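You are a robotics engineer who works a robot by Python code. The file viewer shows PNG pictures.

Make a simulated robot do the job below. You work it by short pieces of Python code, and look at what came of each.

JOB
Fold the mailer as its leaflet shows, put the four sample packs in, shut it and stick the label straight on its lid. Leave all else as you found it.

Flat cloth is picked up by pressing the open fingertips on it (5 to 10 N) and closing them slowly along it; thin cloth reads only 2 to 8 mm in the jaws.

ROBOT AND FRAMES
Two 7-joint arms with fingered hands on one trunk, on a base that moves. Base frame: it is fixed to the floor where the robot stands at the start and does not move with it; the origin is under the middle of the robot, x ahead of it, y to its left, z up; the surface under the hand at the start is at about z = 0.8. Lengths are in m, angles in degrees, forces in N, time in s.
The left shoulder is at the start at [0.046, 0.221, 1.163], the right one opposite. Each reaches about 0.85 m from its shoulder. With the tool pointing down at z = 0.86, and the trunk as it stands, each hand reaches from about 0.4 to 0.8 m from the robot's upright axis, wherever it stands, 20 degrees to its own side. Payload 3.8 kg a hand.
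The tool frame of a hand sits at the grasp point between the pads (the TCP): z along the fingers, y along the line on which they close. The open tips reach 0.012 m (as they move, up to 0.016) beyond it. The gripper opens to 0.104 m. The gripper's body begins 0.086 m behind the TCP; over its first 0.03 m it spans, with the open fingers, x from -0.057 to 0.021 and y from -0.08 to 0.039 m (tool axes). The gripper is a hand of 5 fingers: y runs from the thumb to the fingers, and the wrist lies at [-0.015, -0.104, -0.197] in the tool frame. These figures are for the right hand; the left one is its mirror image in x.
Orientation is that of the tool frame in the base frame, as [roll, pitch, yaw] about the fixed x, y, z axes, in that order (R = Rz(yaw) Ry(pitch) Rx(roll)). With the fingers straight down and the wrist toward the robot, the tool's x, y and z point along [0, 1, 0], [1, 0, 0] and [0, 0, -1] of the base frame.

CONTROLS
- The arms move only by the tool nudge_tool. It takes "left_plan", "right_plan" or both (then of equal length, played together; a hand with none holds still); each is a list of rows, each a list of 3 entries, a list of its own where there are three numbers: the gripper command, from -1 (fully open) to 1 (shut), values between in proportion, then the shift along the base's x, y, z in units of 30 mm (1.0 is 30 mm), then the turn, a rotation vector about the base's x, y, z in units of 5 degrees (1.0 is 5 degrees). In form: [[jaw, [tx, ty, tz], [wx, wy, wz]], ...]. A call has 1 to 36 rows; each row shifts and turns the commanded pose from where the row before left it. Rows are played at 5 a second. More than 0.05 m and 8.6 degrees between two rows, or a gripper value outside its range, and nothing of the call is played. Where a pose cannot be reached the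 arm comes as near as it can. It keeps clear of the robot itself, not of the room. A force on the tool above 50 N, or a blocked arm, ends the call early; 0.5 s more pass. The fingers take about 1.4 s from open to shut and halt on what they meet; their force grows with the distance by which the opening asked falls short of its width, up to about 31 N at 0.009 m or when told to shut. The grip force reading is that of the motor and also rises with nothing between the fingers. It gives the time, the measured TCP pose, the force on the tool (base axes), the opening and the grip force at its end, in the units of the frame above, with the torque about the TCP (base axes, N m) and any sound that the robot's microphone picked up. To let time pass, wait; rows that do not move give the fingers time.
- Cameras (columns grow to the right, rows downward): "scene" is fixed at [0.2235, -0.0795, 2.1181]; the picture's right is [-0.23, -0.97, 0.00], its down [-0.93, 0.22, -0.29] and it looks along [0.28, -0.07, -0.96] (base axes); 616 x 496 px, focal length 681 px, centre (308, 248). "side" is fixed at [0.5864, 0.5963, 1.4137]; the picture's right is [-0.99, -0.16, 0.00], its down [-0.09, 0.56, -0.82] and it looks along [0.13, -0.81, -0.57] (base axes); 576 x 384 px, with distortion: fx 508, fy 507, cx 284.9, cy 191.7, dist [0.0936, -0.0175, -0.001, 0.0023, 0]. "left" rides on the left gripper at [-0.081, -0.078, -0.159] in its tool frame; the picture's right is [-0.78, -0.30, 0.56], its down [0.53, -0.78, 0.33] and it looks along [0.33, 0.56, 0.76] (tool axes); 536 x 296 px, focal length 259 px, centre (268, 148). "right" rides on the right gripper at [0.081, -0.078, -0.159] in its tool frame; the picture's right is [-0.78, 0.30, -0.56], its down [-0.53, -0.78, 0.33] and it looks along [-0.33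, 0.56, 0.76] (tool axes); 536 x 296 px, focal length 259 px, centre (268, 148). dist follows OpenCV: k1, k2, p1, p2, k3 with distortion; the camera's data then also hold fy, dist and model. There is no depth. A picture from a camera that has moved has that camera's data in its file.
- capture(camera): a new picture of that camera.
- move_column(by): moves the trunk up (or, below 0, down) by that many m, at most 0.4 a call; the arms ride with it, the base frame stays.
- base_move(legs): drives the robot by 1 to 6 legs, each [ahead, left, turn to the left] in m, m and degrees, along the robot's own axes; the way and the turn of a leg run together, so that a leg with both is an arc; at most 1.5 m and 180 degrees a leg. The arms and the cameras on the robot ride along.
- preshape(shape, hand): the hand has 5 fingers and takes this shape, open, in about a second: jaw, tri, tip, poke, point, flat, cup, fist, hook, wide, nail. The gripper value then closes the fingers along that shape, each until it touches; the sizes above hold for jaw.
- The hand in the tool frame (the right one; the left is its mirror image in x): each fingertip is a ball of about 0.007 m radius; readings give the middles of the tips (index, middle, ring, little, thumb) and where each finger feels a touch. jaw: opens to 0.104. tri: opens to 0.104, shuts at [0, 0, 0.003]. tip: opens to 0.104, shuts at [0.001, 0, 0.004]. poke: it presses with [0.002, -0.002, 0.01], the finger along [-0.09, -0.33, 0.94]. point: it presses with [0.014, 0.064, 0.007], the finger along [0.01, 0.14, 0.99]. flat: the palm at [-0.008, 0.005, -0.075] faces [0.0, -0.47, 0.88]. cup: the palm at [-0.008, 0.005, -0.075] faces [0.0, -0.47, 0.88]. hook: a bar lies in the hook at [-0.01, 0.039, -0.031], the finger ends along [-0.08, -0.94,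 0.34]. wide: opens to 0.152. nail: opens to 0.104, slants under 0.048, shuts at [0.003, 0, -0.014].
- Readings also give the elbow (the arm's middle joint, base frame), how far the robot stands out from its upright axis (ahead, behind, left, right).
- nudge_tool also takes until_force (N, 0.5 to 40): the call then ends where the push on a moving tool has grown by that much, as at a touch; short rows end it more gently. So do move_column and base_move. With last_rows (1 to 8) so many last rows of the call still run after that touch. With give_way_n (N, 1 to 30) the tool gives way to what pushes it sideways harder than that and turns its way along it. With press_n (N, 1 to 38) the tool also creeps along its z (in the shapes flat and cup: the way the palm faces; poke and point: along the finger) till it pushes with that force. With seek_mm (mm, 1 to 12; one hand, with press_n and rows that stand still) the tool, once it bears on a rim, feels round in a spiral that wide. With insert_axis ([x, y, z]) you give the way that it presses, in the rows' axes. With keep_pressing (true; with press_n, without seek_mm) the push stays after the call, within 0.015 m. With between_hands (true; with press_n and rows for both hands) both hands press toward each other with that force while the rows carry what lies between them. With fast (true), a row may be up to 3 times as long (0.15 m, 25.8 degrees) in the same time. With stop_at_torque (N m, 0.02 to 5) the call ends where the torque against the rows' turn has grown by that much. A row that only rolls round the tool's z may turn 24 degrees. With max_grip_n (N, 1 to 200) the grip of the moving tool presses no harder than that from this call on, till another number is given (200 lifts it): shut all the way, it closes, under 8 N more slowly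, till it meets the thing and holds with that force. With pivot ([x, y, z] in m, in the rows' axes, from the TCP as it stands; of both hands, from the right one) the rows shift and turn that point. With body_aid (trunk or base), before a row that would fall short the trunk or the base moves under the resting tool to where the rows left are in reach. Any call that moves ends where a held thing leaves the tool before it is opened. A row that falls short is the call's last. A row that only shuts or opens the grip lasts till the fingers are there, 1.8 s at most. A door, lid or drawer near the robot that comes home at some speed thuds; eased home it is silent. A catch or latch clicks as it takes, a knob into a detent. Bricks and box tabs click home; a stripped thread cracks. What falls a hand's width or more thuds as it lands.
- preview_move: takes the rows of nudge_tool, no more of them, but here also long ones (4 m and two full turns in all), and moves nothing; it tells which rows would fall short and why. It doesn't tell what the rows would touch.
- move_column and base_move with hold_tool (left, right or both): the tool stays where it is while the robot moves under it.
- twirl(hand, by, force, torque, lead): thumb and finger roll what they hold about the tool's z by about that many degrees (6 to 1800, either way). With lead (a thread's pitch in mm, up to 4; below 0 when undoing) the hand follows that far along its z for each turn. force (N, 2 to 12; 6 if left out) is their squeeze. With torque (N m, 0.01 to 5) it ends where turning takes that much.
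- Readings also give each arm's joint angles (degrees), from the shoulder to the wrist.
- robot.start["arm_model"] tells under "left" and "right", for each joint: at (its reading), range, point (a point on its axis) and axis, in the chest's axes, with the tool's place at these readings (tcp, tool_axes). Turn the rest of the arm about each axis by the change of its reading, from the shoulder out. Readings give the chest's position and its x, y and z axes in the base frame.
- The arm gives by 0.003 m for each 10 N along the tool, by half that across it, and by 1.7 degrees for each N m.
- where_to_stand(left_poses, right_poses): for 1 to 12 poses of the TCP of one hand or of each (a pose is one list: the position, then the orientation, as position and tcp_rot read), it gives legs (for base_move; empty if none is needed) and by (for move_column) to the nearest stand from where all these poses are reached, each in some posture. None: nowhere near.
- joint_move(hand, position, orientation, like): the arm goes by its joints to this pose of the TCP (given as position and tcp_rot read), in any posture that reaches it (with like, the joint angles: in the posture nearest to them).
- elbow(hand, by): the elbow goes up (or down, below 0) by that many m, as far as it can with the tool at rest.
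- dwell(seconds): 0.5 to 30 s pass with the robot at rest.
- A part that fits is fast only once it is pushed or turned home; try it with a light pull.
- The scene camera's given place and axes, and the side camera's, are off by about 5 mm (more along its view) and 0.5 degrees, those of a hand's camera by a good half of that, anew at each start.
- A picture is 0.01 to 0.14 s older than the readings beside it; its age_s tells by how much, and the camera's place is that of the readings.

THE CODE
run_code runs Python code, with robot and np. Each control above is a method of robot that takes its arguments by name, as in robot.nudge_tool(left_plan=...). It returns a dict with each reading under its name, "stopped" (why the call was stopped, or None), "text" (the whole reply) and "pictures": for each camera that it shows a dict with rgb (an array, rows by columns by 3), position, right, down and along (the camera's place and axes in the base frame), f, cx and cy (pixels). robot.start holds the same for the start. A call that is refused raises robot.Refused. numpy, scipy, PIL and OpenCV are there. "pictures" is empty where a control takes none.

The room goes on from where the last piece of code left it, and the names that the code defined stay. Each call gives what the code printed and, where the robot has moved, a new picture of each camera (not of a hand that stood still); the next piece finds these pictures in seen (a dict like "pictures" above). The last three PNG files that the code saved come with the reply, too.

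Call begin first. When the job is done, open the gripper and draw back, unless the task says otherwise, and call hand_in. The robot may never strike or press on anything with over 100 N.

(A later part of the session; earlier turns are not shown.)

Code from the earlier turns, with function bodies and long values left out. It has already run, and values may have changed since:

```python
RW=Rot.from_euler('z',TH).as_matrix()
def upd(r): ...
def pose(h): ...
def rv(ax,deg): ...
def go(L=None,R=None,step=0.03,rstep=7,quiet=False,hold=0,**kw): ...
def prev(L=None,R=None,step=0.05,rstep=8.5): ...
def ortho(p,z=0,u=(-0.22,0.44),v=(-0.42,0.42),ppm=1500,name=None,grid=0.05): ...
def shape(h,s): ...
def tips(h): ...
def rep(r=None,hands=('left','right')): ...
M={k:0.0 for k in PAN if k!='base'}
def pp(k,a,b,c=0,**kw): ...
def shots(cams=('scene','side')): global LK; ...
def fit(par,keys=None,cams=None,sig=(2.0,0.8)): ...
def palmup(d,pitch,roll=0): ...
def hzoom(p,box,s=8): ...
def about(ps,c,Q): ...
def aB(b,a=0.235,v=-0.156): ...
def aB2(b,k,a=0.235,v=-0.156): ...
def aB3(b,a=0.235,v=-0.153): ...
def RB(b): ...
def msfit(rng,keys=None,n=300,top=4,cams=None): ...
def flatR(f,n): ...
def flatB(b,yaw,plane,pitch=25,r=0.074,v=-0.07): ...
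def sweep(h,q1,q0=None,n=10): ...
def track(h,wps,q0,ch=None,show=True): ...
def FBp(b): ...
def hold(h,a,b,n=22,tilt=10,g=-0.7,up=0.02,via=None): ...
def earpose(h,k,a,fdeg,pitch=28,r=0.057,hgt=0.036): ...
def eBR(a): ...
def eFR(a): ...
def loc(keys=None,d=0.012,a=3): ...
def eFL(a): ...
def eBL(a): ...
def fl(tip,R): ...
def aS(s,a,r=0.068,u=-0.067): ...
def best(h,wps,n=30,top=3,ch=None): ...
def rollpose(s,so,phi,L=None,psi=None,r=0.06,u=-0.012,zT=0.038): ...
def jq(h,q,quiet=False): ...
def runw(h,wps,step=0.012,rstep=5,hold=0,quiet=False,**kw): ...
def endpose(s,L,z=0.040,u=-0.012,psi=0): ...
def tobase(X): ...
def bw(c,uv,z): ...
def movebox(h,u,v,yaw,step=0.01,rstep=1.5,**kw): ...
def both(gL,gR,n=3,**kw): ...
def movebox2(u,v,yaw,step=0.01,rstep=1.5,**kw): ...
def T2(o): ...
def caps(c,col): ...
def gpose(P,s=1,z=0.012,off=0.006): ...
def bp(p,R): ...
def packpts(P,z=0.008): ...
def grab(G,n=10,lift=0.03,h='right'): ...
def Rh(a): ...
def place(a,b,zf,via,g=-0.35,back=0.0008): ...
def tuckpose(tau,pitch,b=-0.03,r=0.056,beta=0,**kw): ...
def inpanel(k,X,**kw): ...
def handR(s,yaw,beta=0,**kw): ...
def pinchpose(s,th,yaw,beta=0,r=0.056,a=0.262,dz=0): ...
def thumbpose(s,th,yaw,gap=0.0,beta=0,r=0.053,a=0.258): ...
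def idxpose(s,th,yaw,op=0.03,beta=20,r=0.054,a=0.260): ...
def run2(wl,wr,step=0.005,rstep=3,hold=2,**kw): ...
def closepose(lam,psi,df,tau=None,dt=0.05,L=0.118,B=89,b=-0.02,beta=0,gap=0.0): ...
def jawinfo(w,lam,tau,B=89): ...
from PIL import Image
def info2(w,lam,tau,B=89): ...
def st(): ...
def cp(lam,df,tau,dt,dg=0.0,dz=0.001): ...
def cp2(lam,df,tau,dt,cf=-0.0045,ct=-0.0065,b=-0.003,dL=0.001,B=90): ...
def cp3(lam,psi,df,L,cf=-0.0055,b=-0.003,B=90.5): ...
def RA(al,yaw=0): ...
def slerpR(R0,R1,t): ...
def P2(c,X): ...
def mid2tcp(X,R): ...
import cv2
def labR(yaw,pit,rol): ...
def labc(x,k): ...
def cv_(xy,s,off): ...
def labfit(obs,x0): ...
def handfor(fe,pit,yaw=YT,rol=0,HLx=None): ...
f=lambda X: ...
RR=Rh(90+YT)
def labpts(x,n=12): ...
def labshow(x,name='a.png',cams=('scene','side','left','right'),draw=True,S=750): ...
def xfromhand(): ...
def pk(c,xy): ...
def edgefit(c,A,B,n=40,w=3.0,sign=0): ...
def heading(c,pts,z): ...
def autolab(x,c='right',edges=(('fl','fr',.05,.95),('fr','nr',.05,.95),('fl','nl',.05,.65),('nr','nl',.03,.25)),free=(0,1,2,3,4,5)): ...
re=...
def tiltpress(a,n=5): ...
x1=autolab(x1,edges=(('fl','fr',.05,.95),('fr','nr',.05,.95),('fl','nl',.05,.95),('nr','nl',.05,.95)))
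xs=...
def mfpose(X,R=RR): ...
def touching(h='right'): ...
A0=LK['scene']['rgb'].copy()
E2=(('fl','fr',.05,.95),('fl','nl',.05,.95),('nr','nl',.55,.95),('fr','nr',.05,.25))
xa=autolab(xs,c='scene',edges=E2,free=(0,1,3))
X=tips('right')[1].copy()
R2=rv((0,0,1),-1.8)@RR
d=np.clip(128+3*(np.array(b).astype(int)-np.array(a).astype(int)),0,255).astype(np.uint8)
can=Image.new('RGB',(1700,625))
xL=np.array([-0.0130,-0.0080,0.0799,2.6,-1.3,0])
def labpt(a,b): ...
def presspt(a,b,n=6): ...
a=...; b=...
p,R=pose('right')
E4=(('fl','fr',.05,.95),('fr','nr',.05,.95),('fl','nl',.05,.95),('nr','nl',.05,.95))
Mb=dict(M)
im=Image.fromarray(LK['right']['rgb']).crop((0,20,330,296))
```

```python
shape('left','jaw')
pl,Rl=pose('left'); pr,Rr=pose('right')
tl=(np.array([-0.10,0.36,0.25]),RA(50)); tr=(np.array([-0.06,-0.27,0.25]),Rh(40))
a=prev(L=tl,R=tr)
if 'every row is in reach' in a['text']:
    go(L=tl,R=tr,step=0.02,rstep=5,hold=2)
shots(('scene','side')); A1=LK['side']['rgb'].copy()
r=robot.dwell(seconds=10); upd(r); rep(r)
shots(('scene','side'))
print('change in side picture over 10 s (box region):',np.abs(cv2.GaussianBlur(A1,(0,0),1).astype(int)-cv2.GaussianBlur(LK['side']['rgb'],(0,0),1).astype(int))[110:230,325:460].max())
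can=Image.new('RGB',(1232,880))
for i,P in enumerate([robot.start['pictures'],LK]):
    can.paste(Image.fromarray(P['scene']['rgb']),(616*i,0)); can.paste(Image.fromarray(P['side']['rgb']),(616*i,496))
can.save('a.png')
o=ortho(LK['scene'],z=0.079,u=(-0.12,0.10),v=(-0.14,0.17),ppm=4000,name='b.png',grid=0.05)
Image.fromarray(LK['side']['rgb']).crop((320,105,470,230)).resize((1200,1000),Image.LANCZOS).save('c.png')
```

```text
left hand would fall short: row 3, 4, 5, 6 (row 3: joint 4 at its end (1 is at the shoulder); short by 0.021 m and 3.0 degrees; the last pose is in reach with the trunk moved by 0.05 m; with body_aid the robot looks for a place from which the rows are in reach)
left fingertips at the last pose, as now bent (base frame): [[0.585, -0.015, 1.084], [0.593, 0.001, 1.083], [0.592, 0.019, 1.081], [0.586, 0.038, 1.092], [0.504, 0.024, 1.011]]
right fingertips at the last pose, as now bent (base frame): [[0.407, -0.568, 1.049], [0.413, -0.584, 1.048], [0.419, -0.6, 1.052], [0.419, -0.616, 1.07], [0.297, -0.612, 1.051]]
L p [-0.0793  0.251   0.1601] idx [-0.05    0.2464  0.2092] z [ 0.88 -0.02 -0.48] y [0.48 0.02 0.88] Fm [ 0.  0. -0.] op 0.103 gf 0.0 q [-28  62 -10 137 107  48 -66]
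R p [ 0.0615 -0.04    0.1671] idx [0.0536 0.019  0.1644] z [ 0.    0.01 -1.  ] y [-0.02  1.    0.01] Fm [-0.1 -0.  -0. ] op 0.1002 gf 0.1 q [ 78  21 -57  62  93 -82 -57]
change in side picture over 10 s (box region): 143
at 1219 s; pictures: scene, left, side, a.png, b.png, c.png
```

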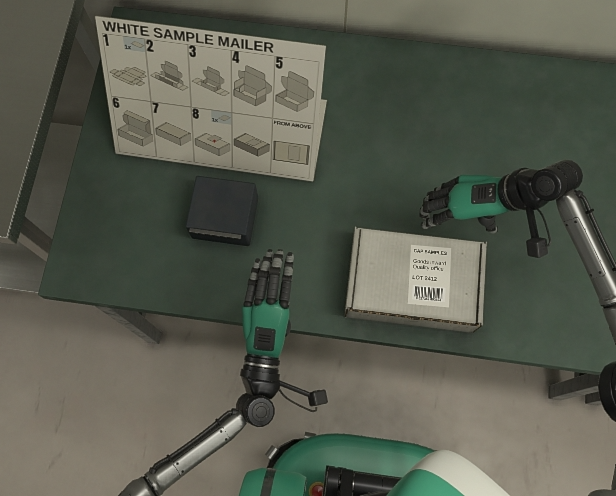

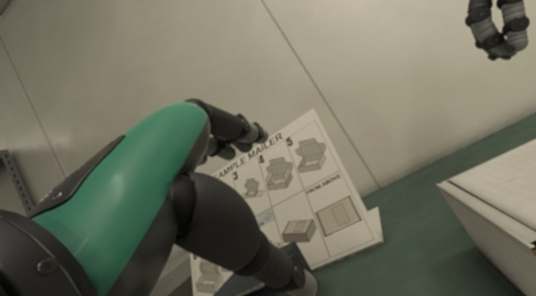

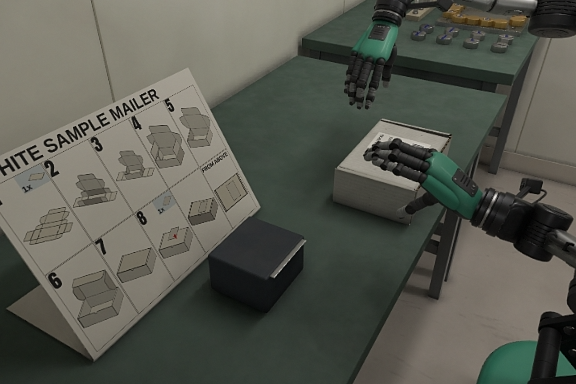

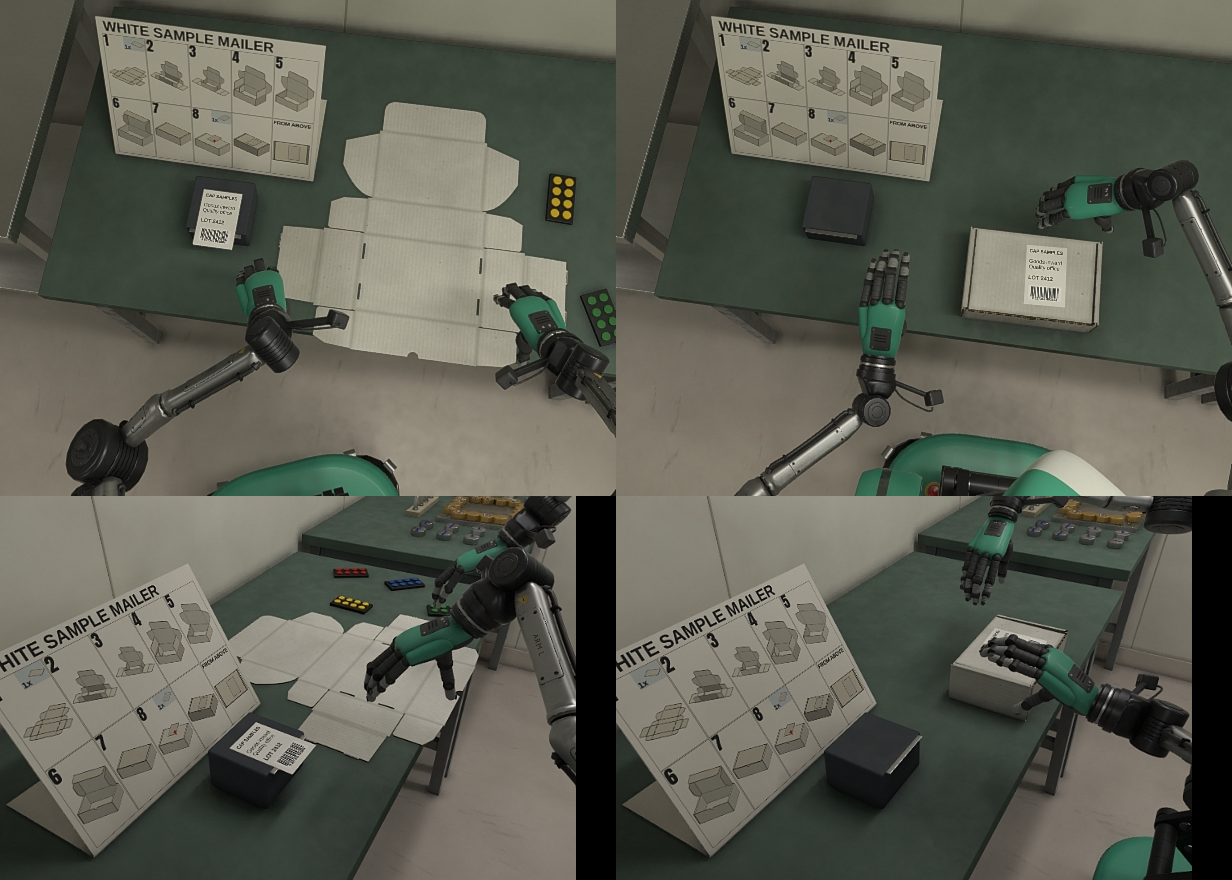

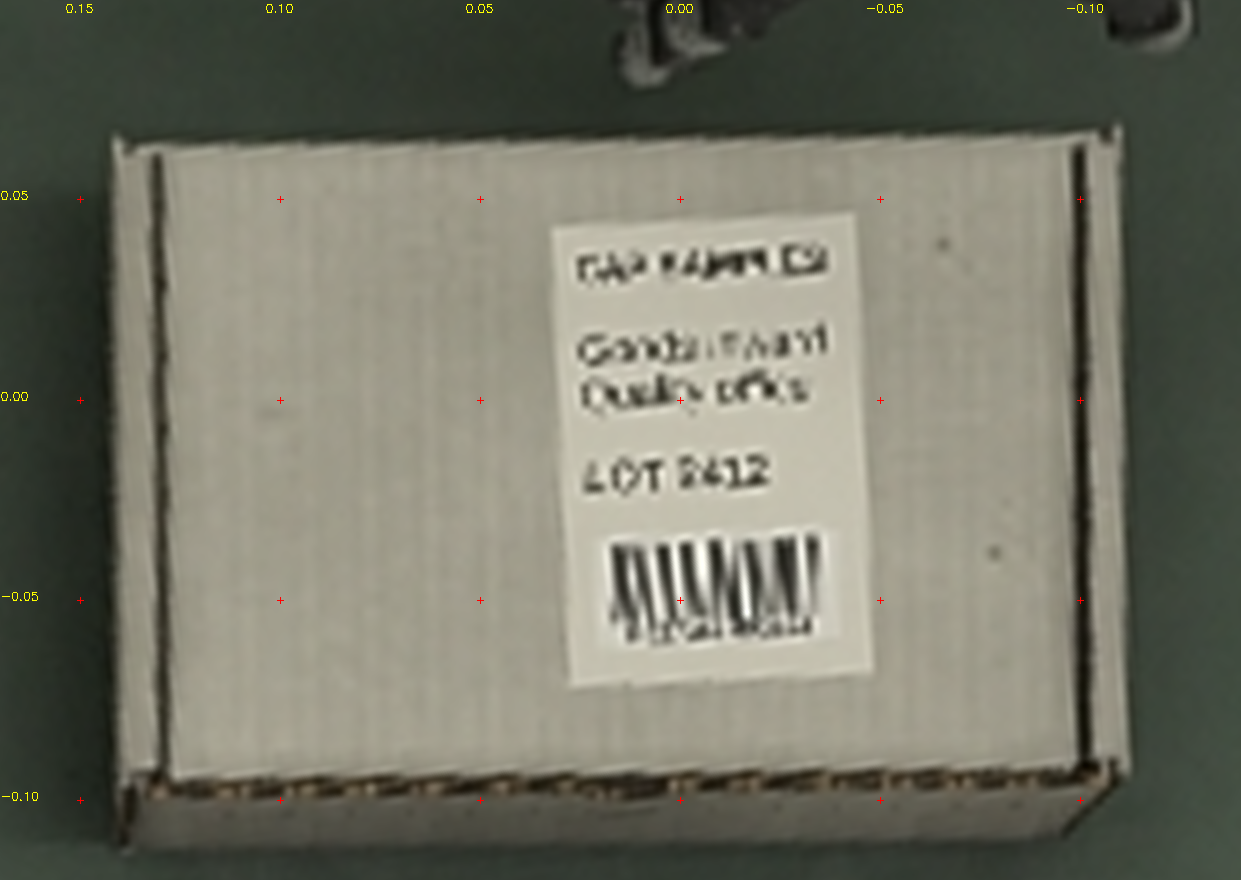

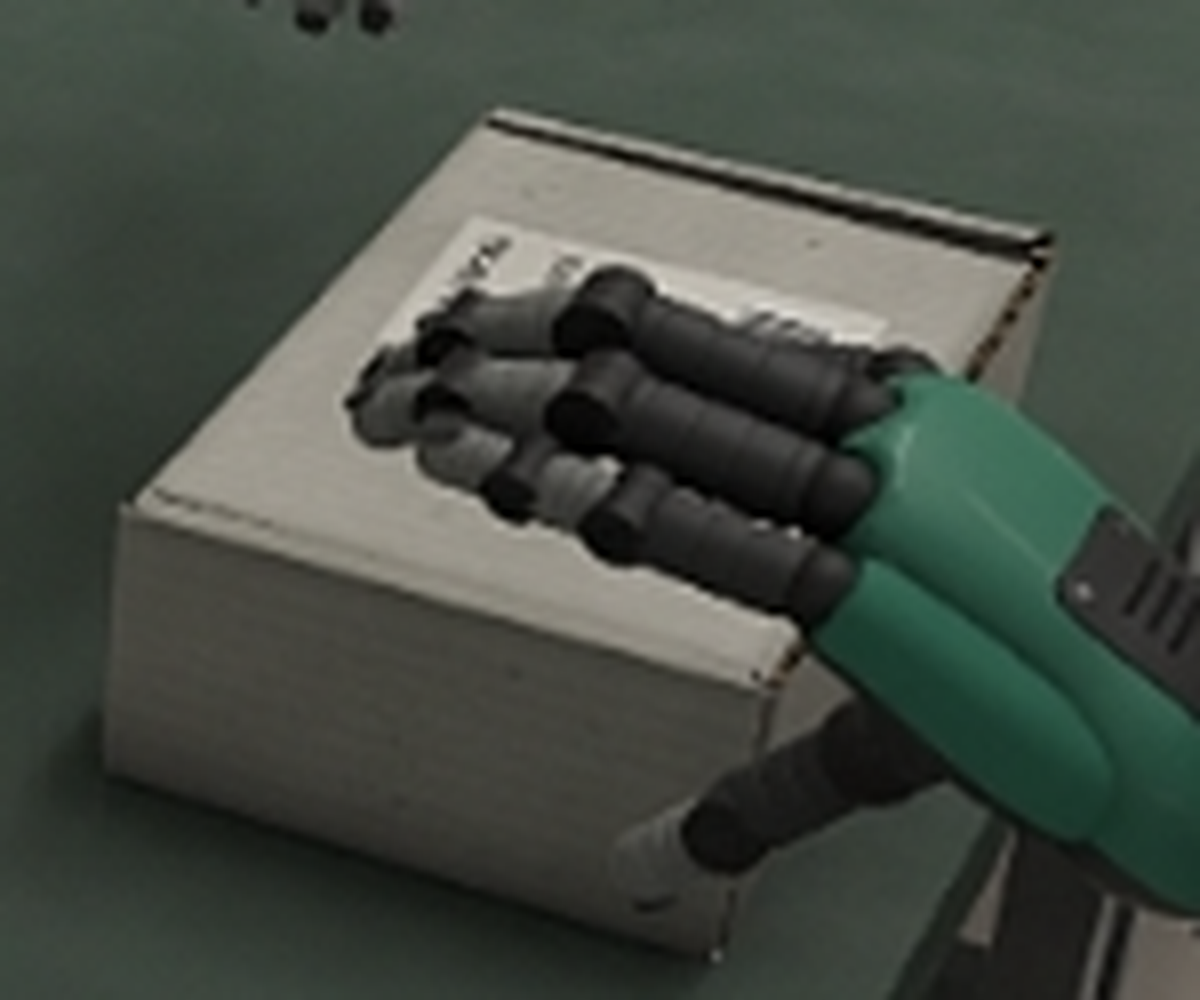

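```python
r=robot.move_column(by=0.14); upd(r); rep(r)
pl,Rl=pose('left')
tr=(np.array([-0.05,-0.27,0.30]),Rh(45)); tl=(pl+np.array([0.0,0.12,0.0]),Rl)
a=prev(L=tl,R=tr)
if 'every row is in reach' in a['text']: go(L=tl,R=tr,step=0.02,rstep=5,hold=2)
r=robot.dwell(seconds=2); upd(r)
shots(('scene','side')); A1=LK['side']['rgb'].copy()
r=robot.dwell(seconds=10); upd(r); rep(r)
shots(('scene','side','right'))
print('change over 10 s:',np.abs(cv2.GaussianBlur(A1,(0,0),1).astype(int)-cv2.GaussianBlur(LK['side']['rgb'],(0,0),1).astype(int))[110:230,325:460].max())
Image.fromarray(LK['side']['rgb']).crop((320,105,470,230)).resize((1200,1000),Image.LANCZOS).save('c.png')
```

```text
L p [-0.0783  0.2509  0.2994] idx [-0.0492  0.2462  0.3485] z [ 0.88 -0.02 -0.47] y [0.47 0.02 0.88] F [ 0.6 -0.4  0.1] op 0.103 gf 0.1 q [-27  53 -11 132 108  40 -70]
R p [ 0.0615 -0.0408  0.3072] idx [0.0537 0.0182 0.3042] z [ 0.  0. -1.] y [-0.01  1.   -0.  ] F [-0.2 -0.5  0.4] op 0.1002 gf 0.0 q [ 68   8 -36  48  72 -92 -65]
every row is in reach
left fingertips at the last pose, as now bent (base frame): [[0.594, -0.005, 1.149], [0.602, 0.01, 1.15], [0.605, 0.026, 1.152], [0.594, 0.048, 1.158], [0.542, 0.019, 1.046]]
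right fingertips at the last pose, as now bent (base frame): [[0.415, -0.567, 1.099], [0.422, -0.582, 1.098], [0.429, -0.597, 1.102], [0.432, -0.613, 1.12], [0.308, -0.62, 1.101]]
L p [-0.0785  0.3702  0.2991] idx [-0.0493  0.3654  0.3482] z [ 0.88 -0.02 -0.47] y [0.47 0.02 0.88] Fm [ 0.2 -0.  -0.1] op 0.103 gf 0.0 q [-47  59  16 123  93  32 -38]
R p [-0.0513 -0.2707  0.3025] idx [-0.0145 -0.2239  0.2998] z [ 0.01  0.   -1.  ] y [0.71 0.71 0.01] Fm [-0.4 -0.3  0.3] op 0.1002 gf 0.0 q [ 24  47  -6 107  70 -85 -23]
L p [-0.0788  0.3698  0.2995] idx [-0.0496  0.3652  0.3486] z [ 0.88 -0.02 -0.47] y [0.47 0.02 0.88] Fm [0.  0.  0.1] op 0.103 gf 0.0 q [-47  59  16 123  93  32 -38]
R p [-0.0516 -0.2707  0.3025] idx [-0.0148 -0.2239  0.2998] z [ 0.01  0.   -1.  ] y [0.71 0.71 0.01] Fm [-0.  0.  0.] op 0.1002 gf 0.0 q [ 24  47  -6 107  70 -85 -23]
change over 10 s: 4
at 1236 s; pictures: scene, right, left, side, c.png
```

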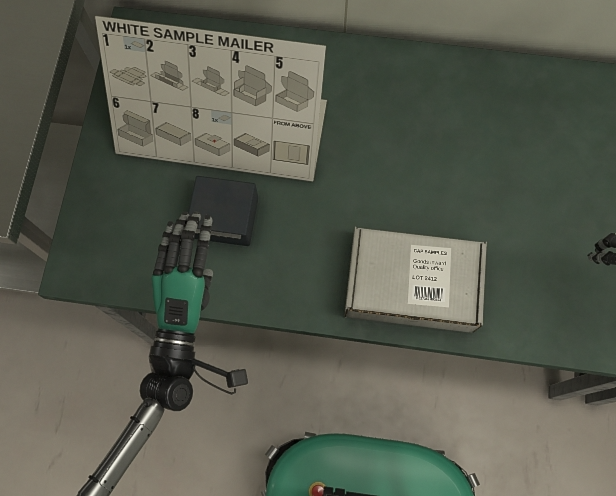

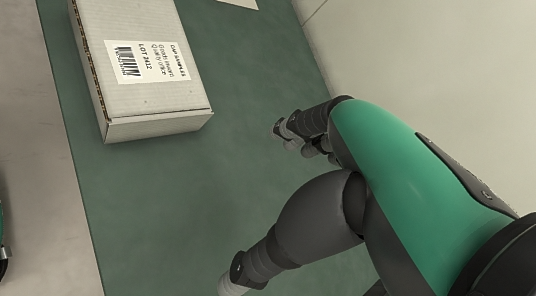

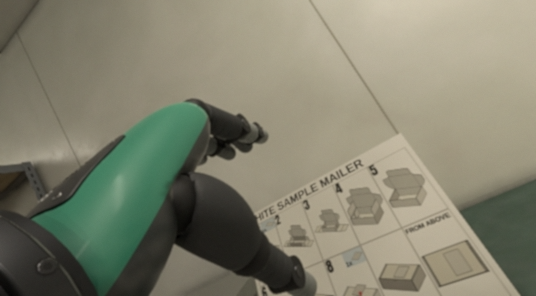

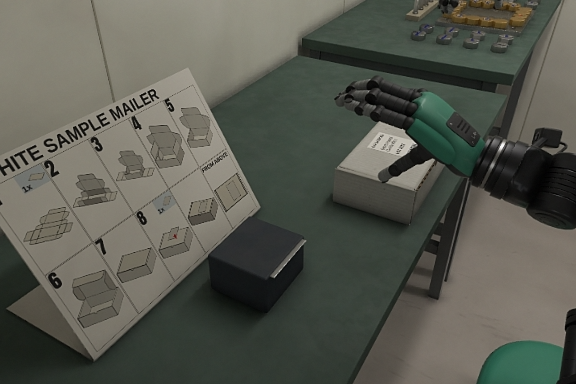

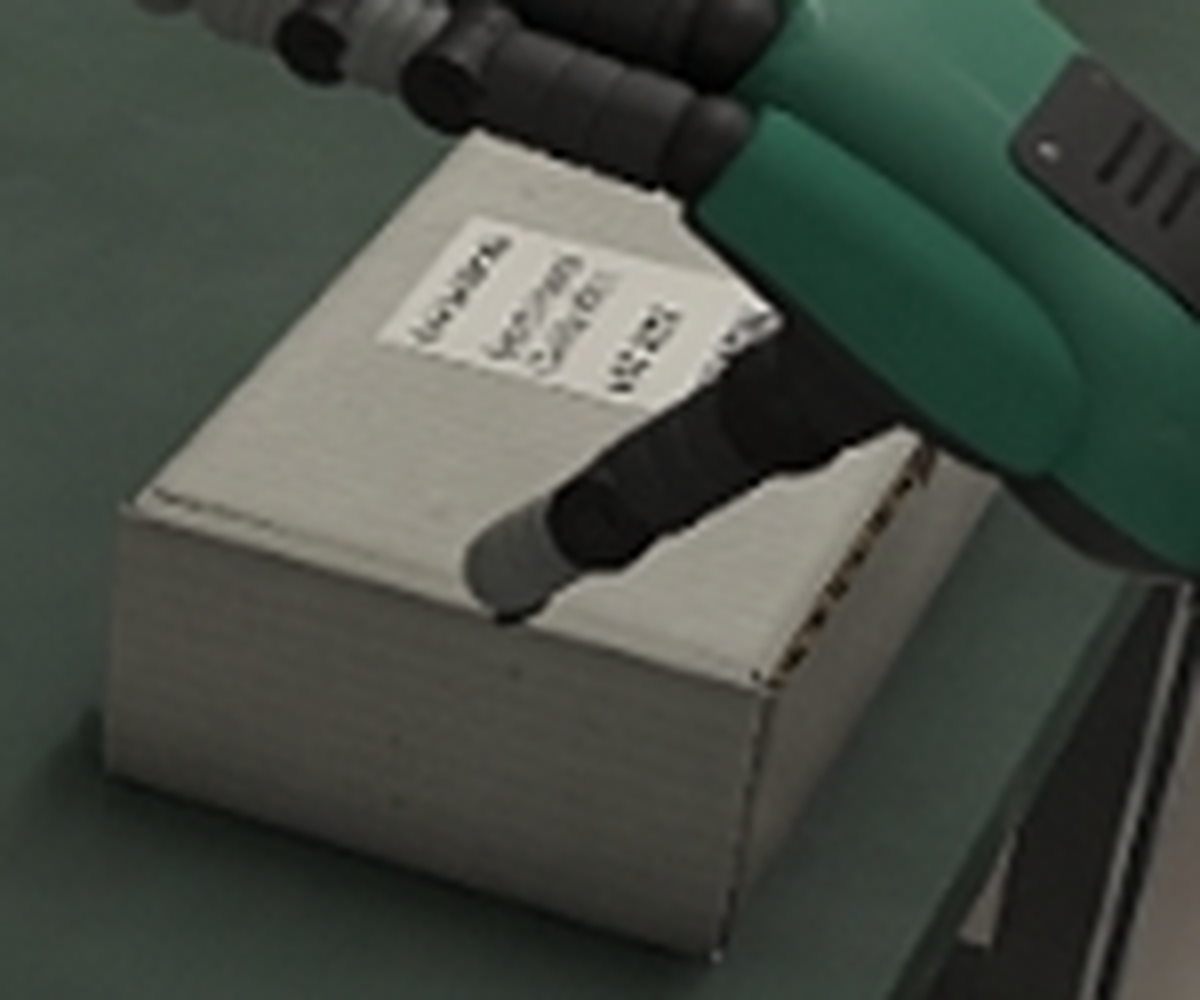

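Request:
hand_in()

```text
Handed in.
```

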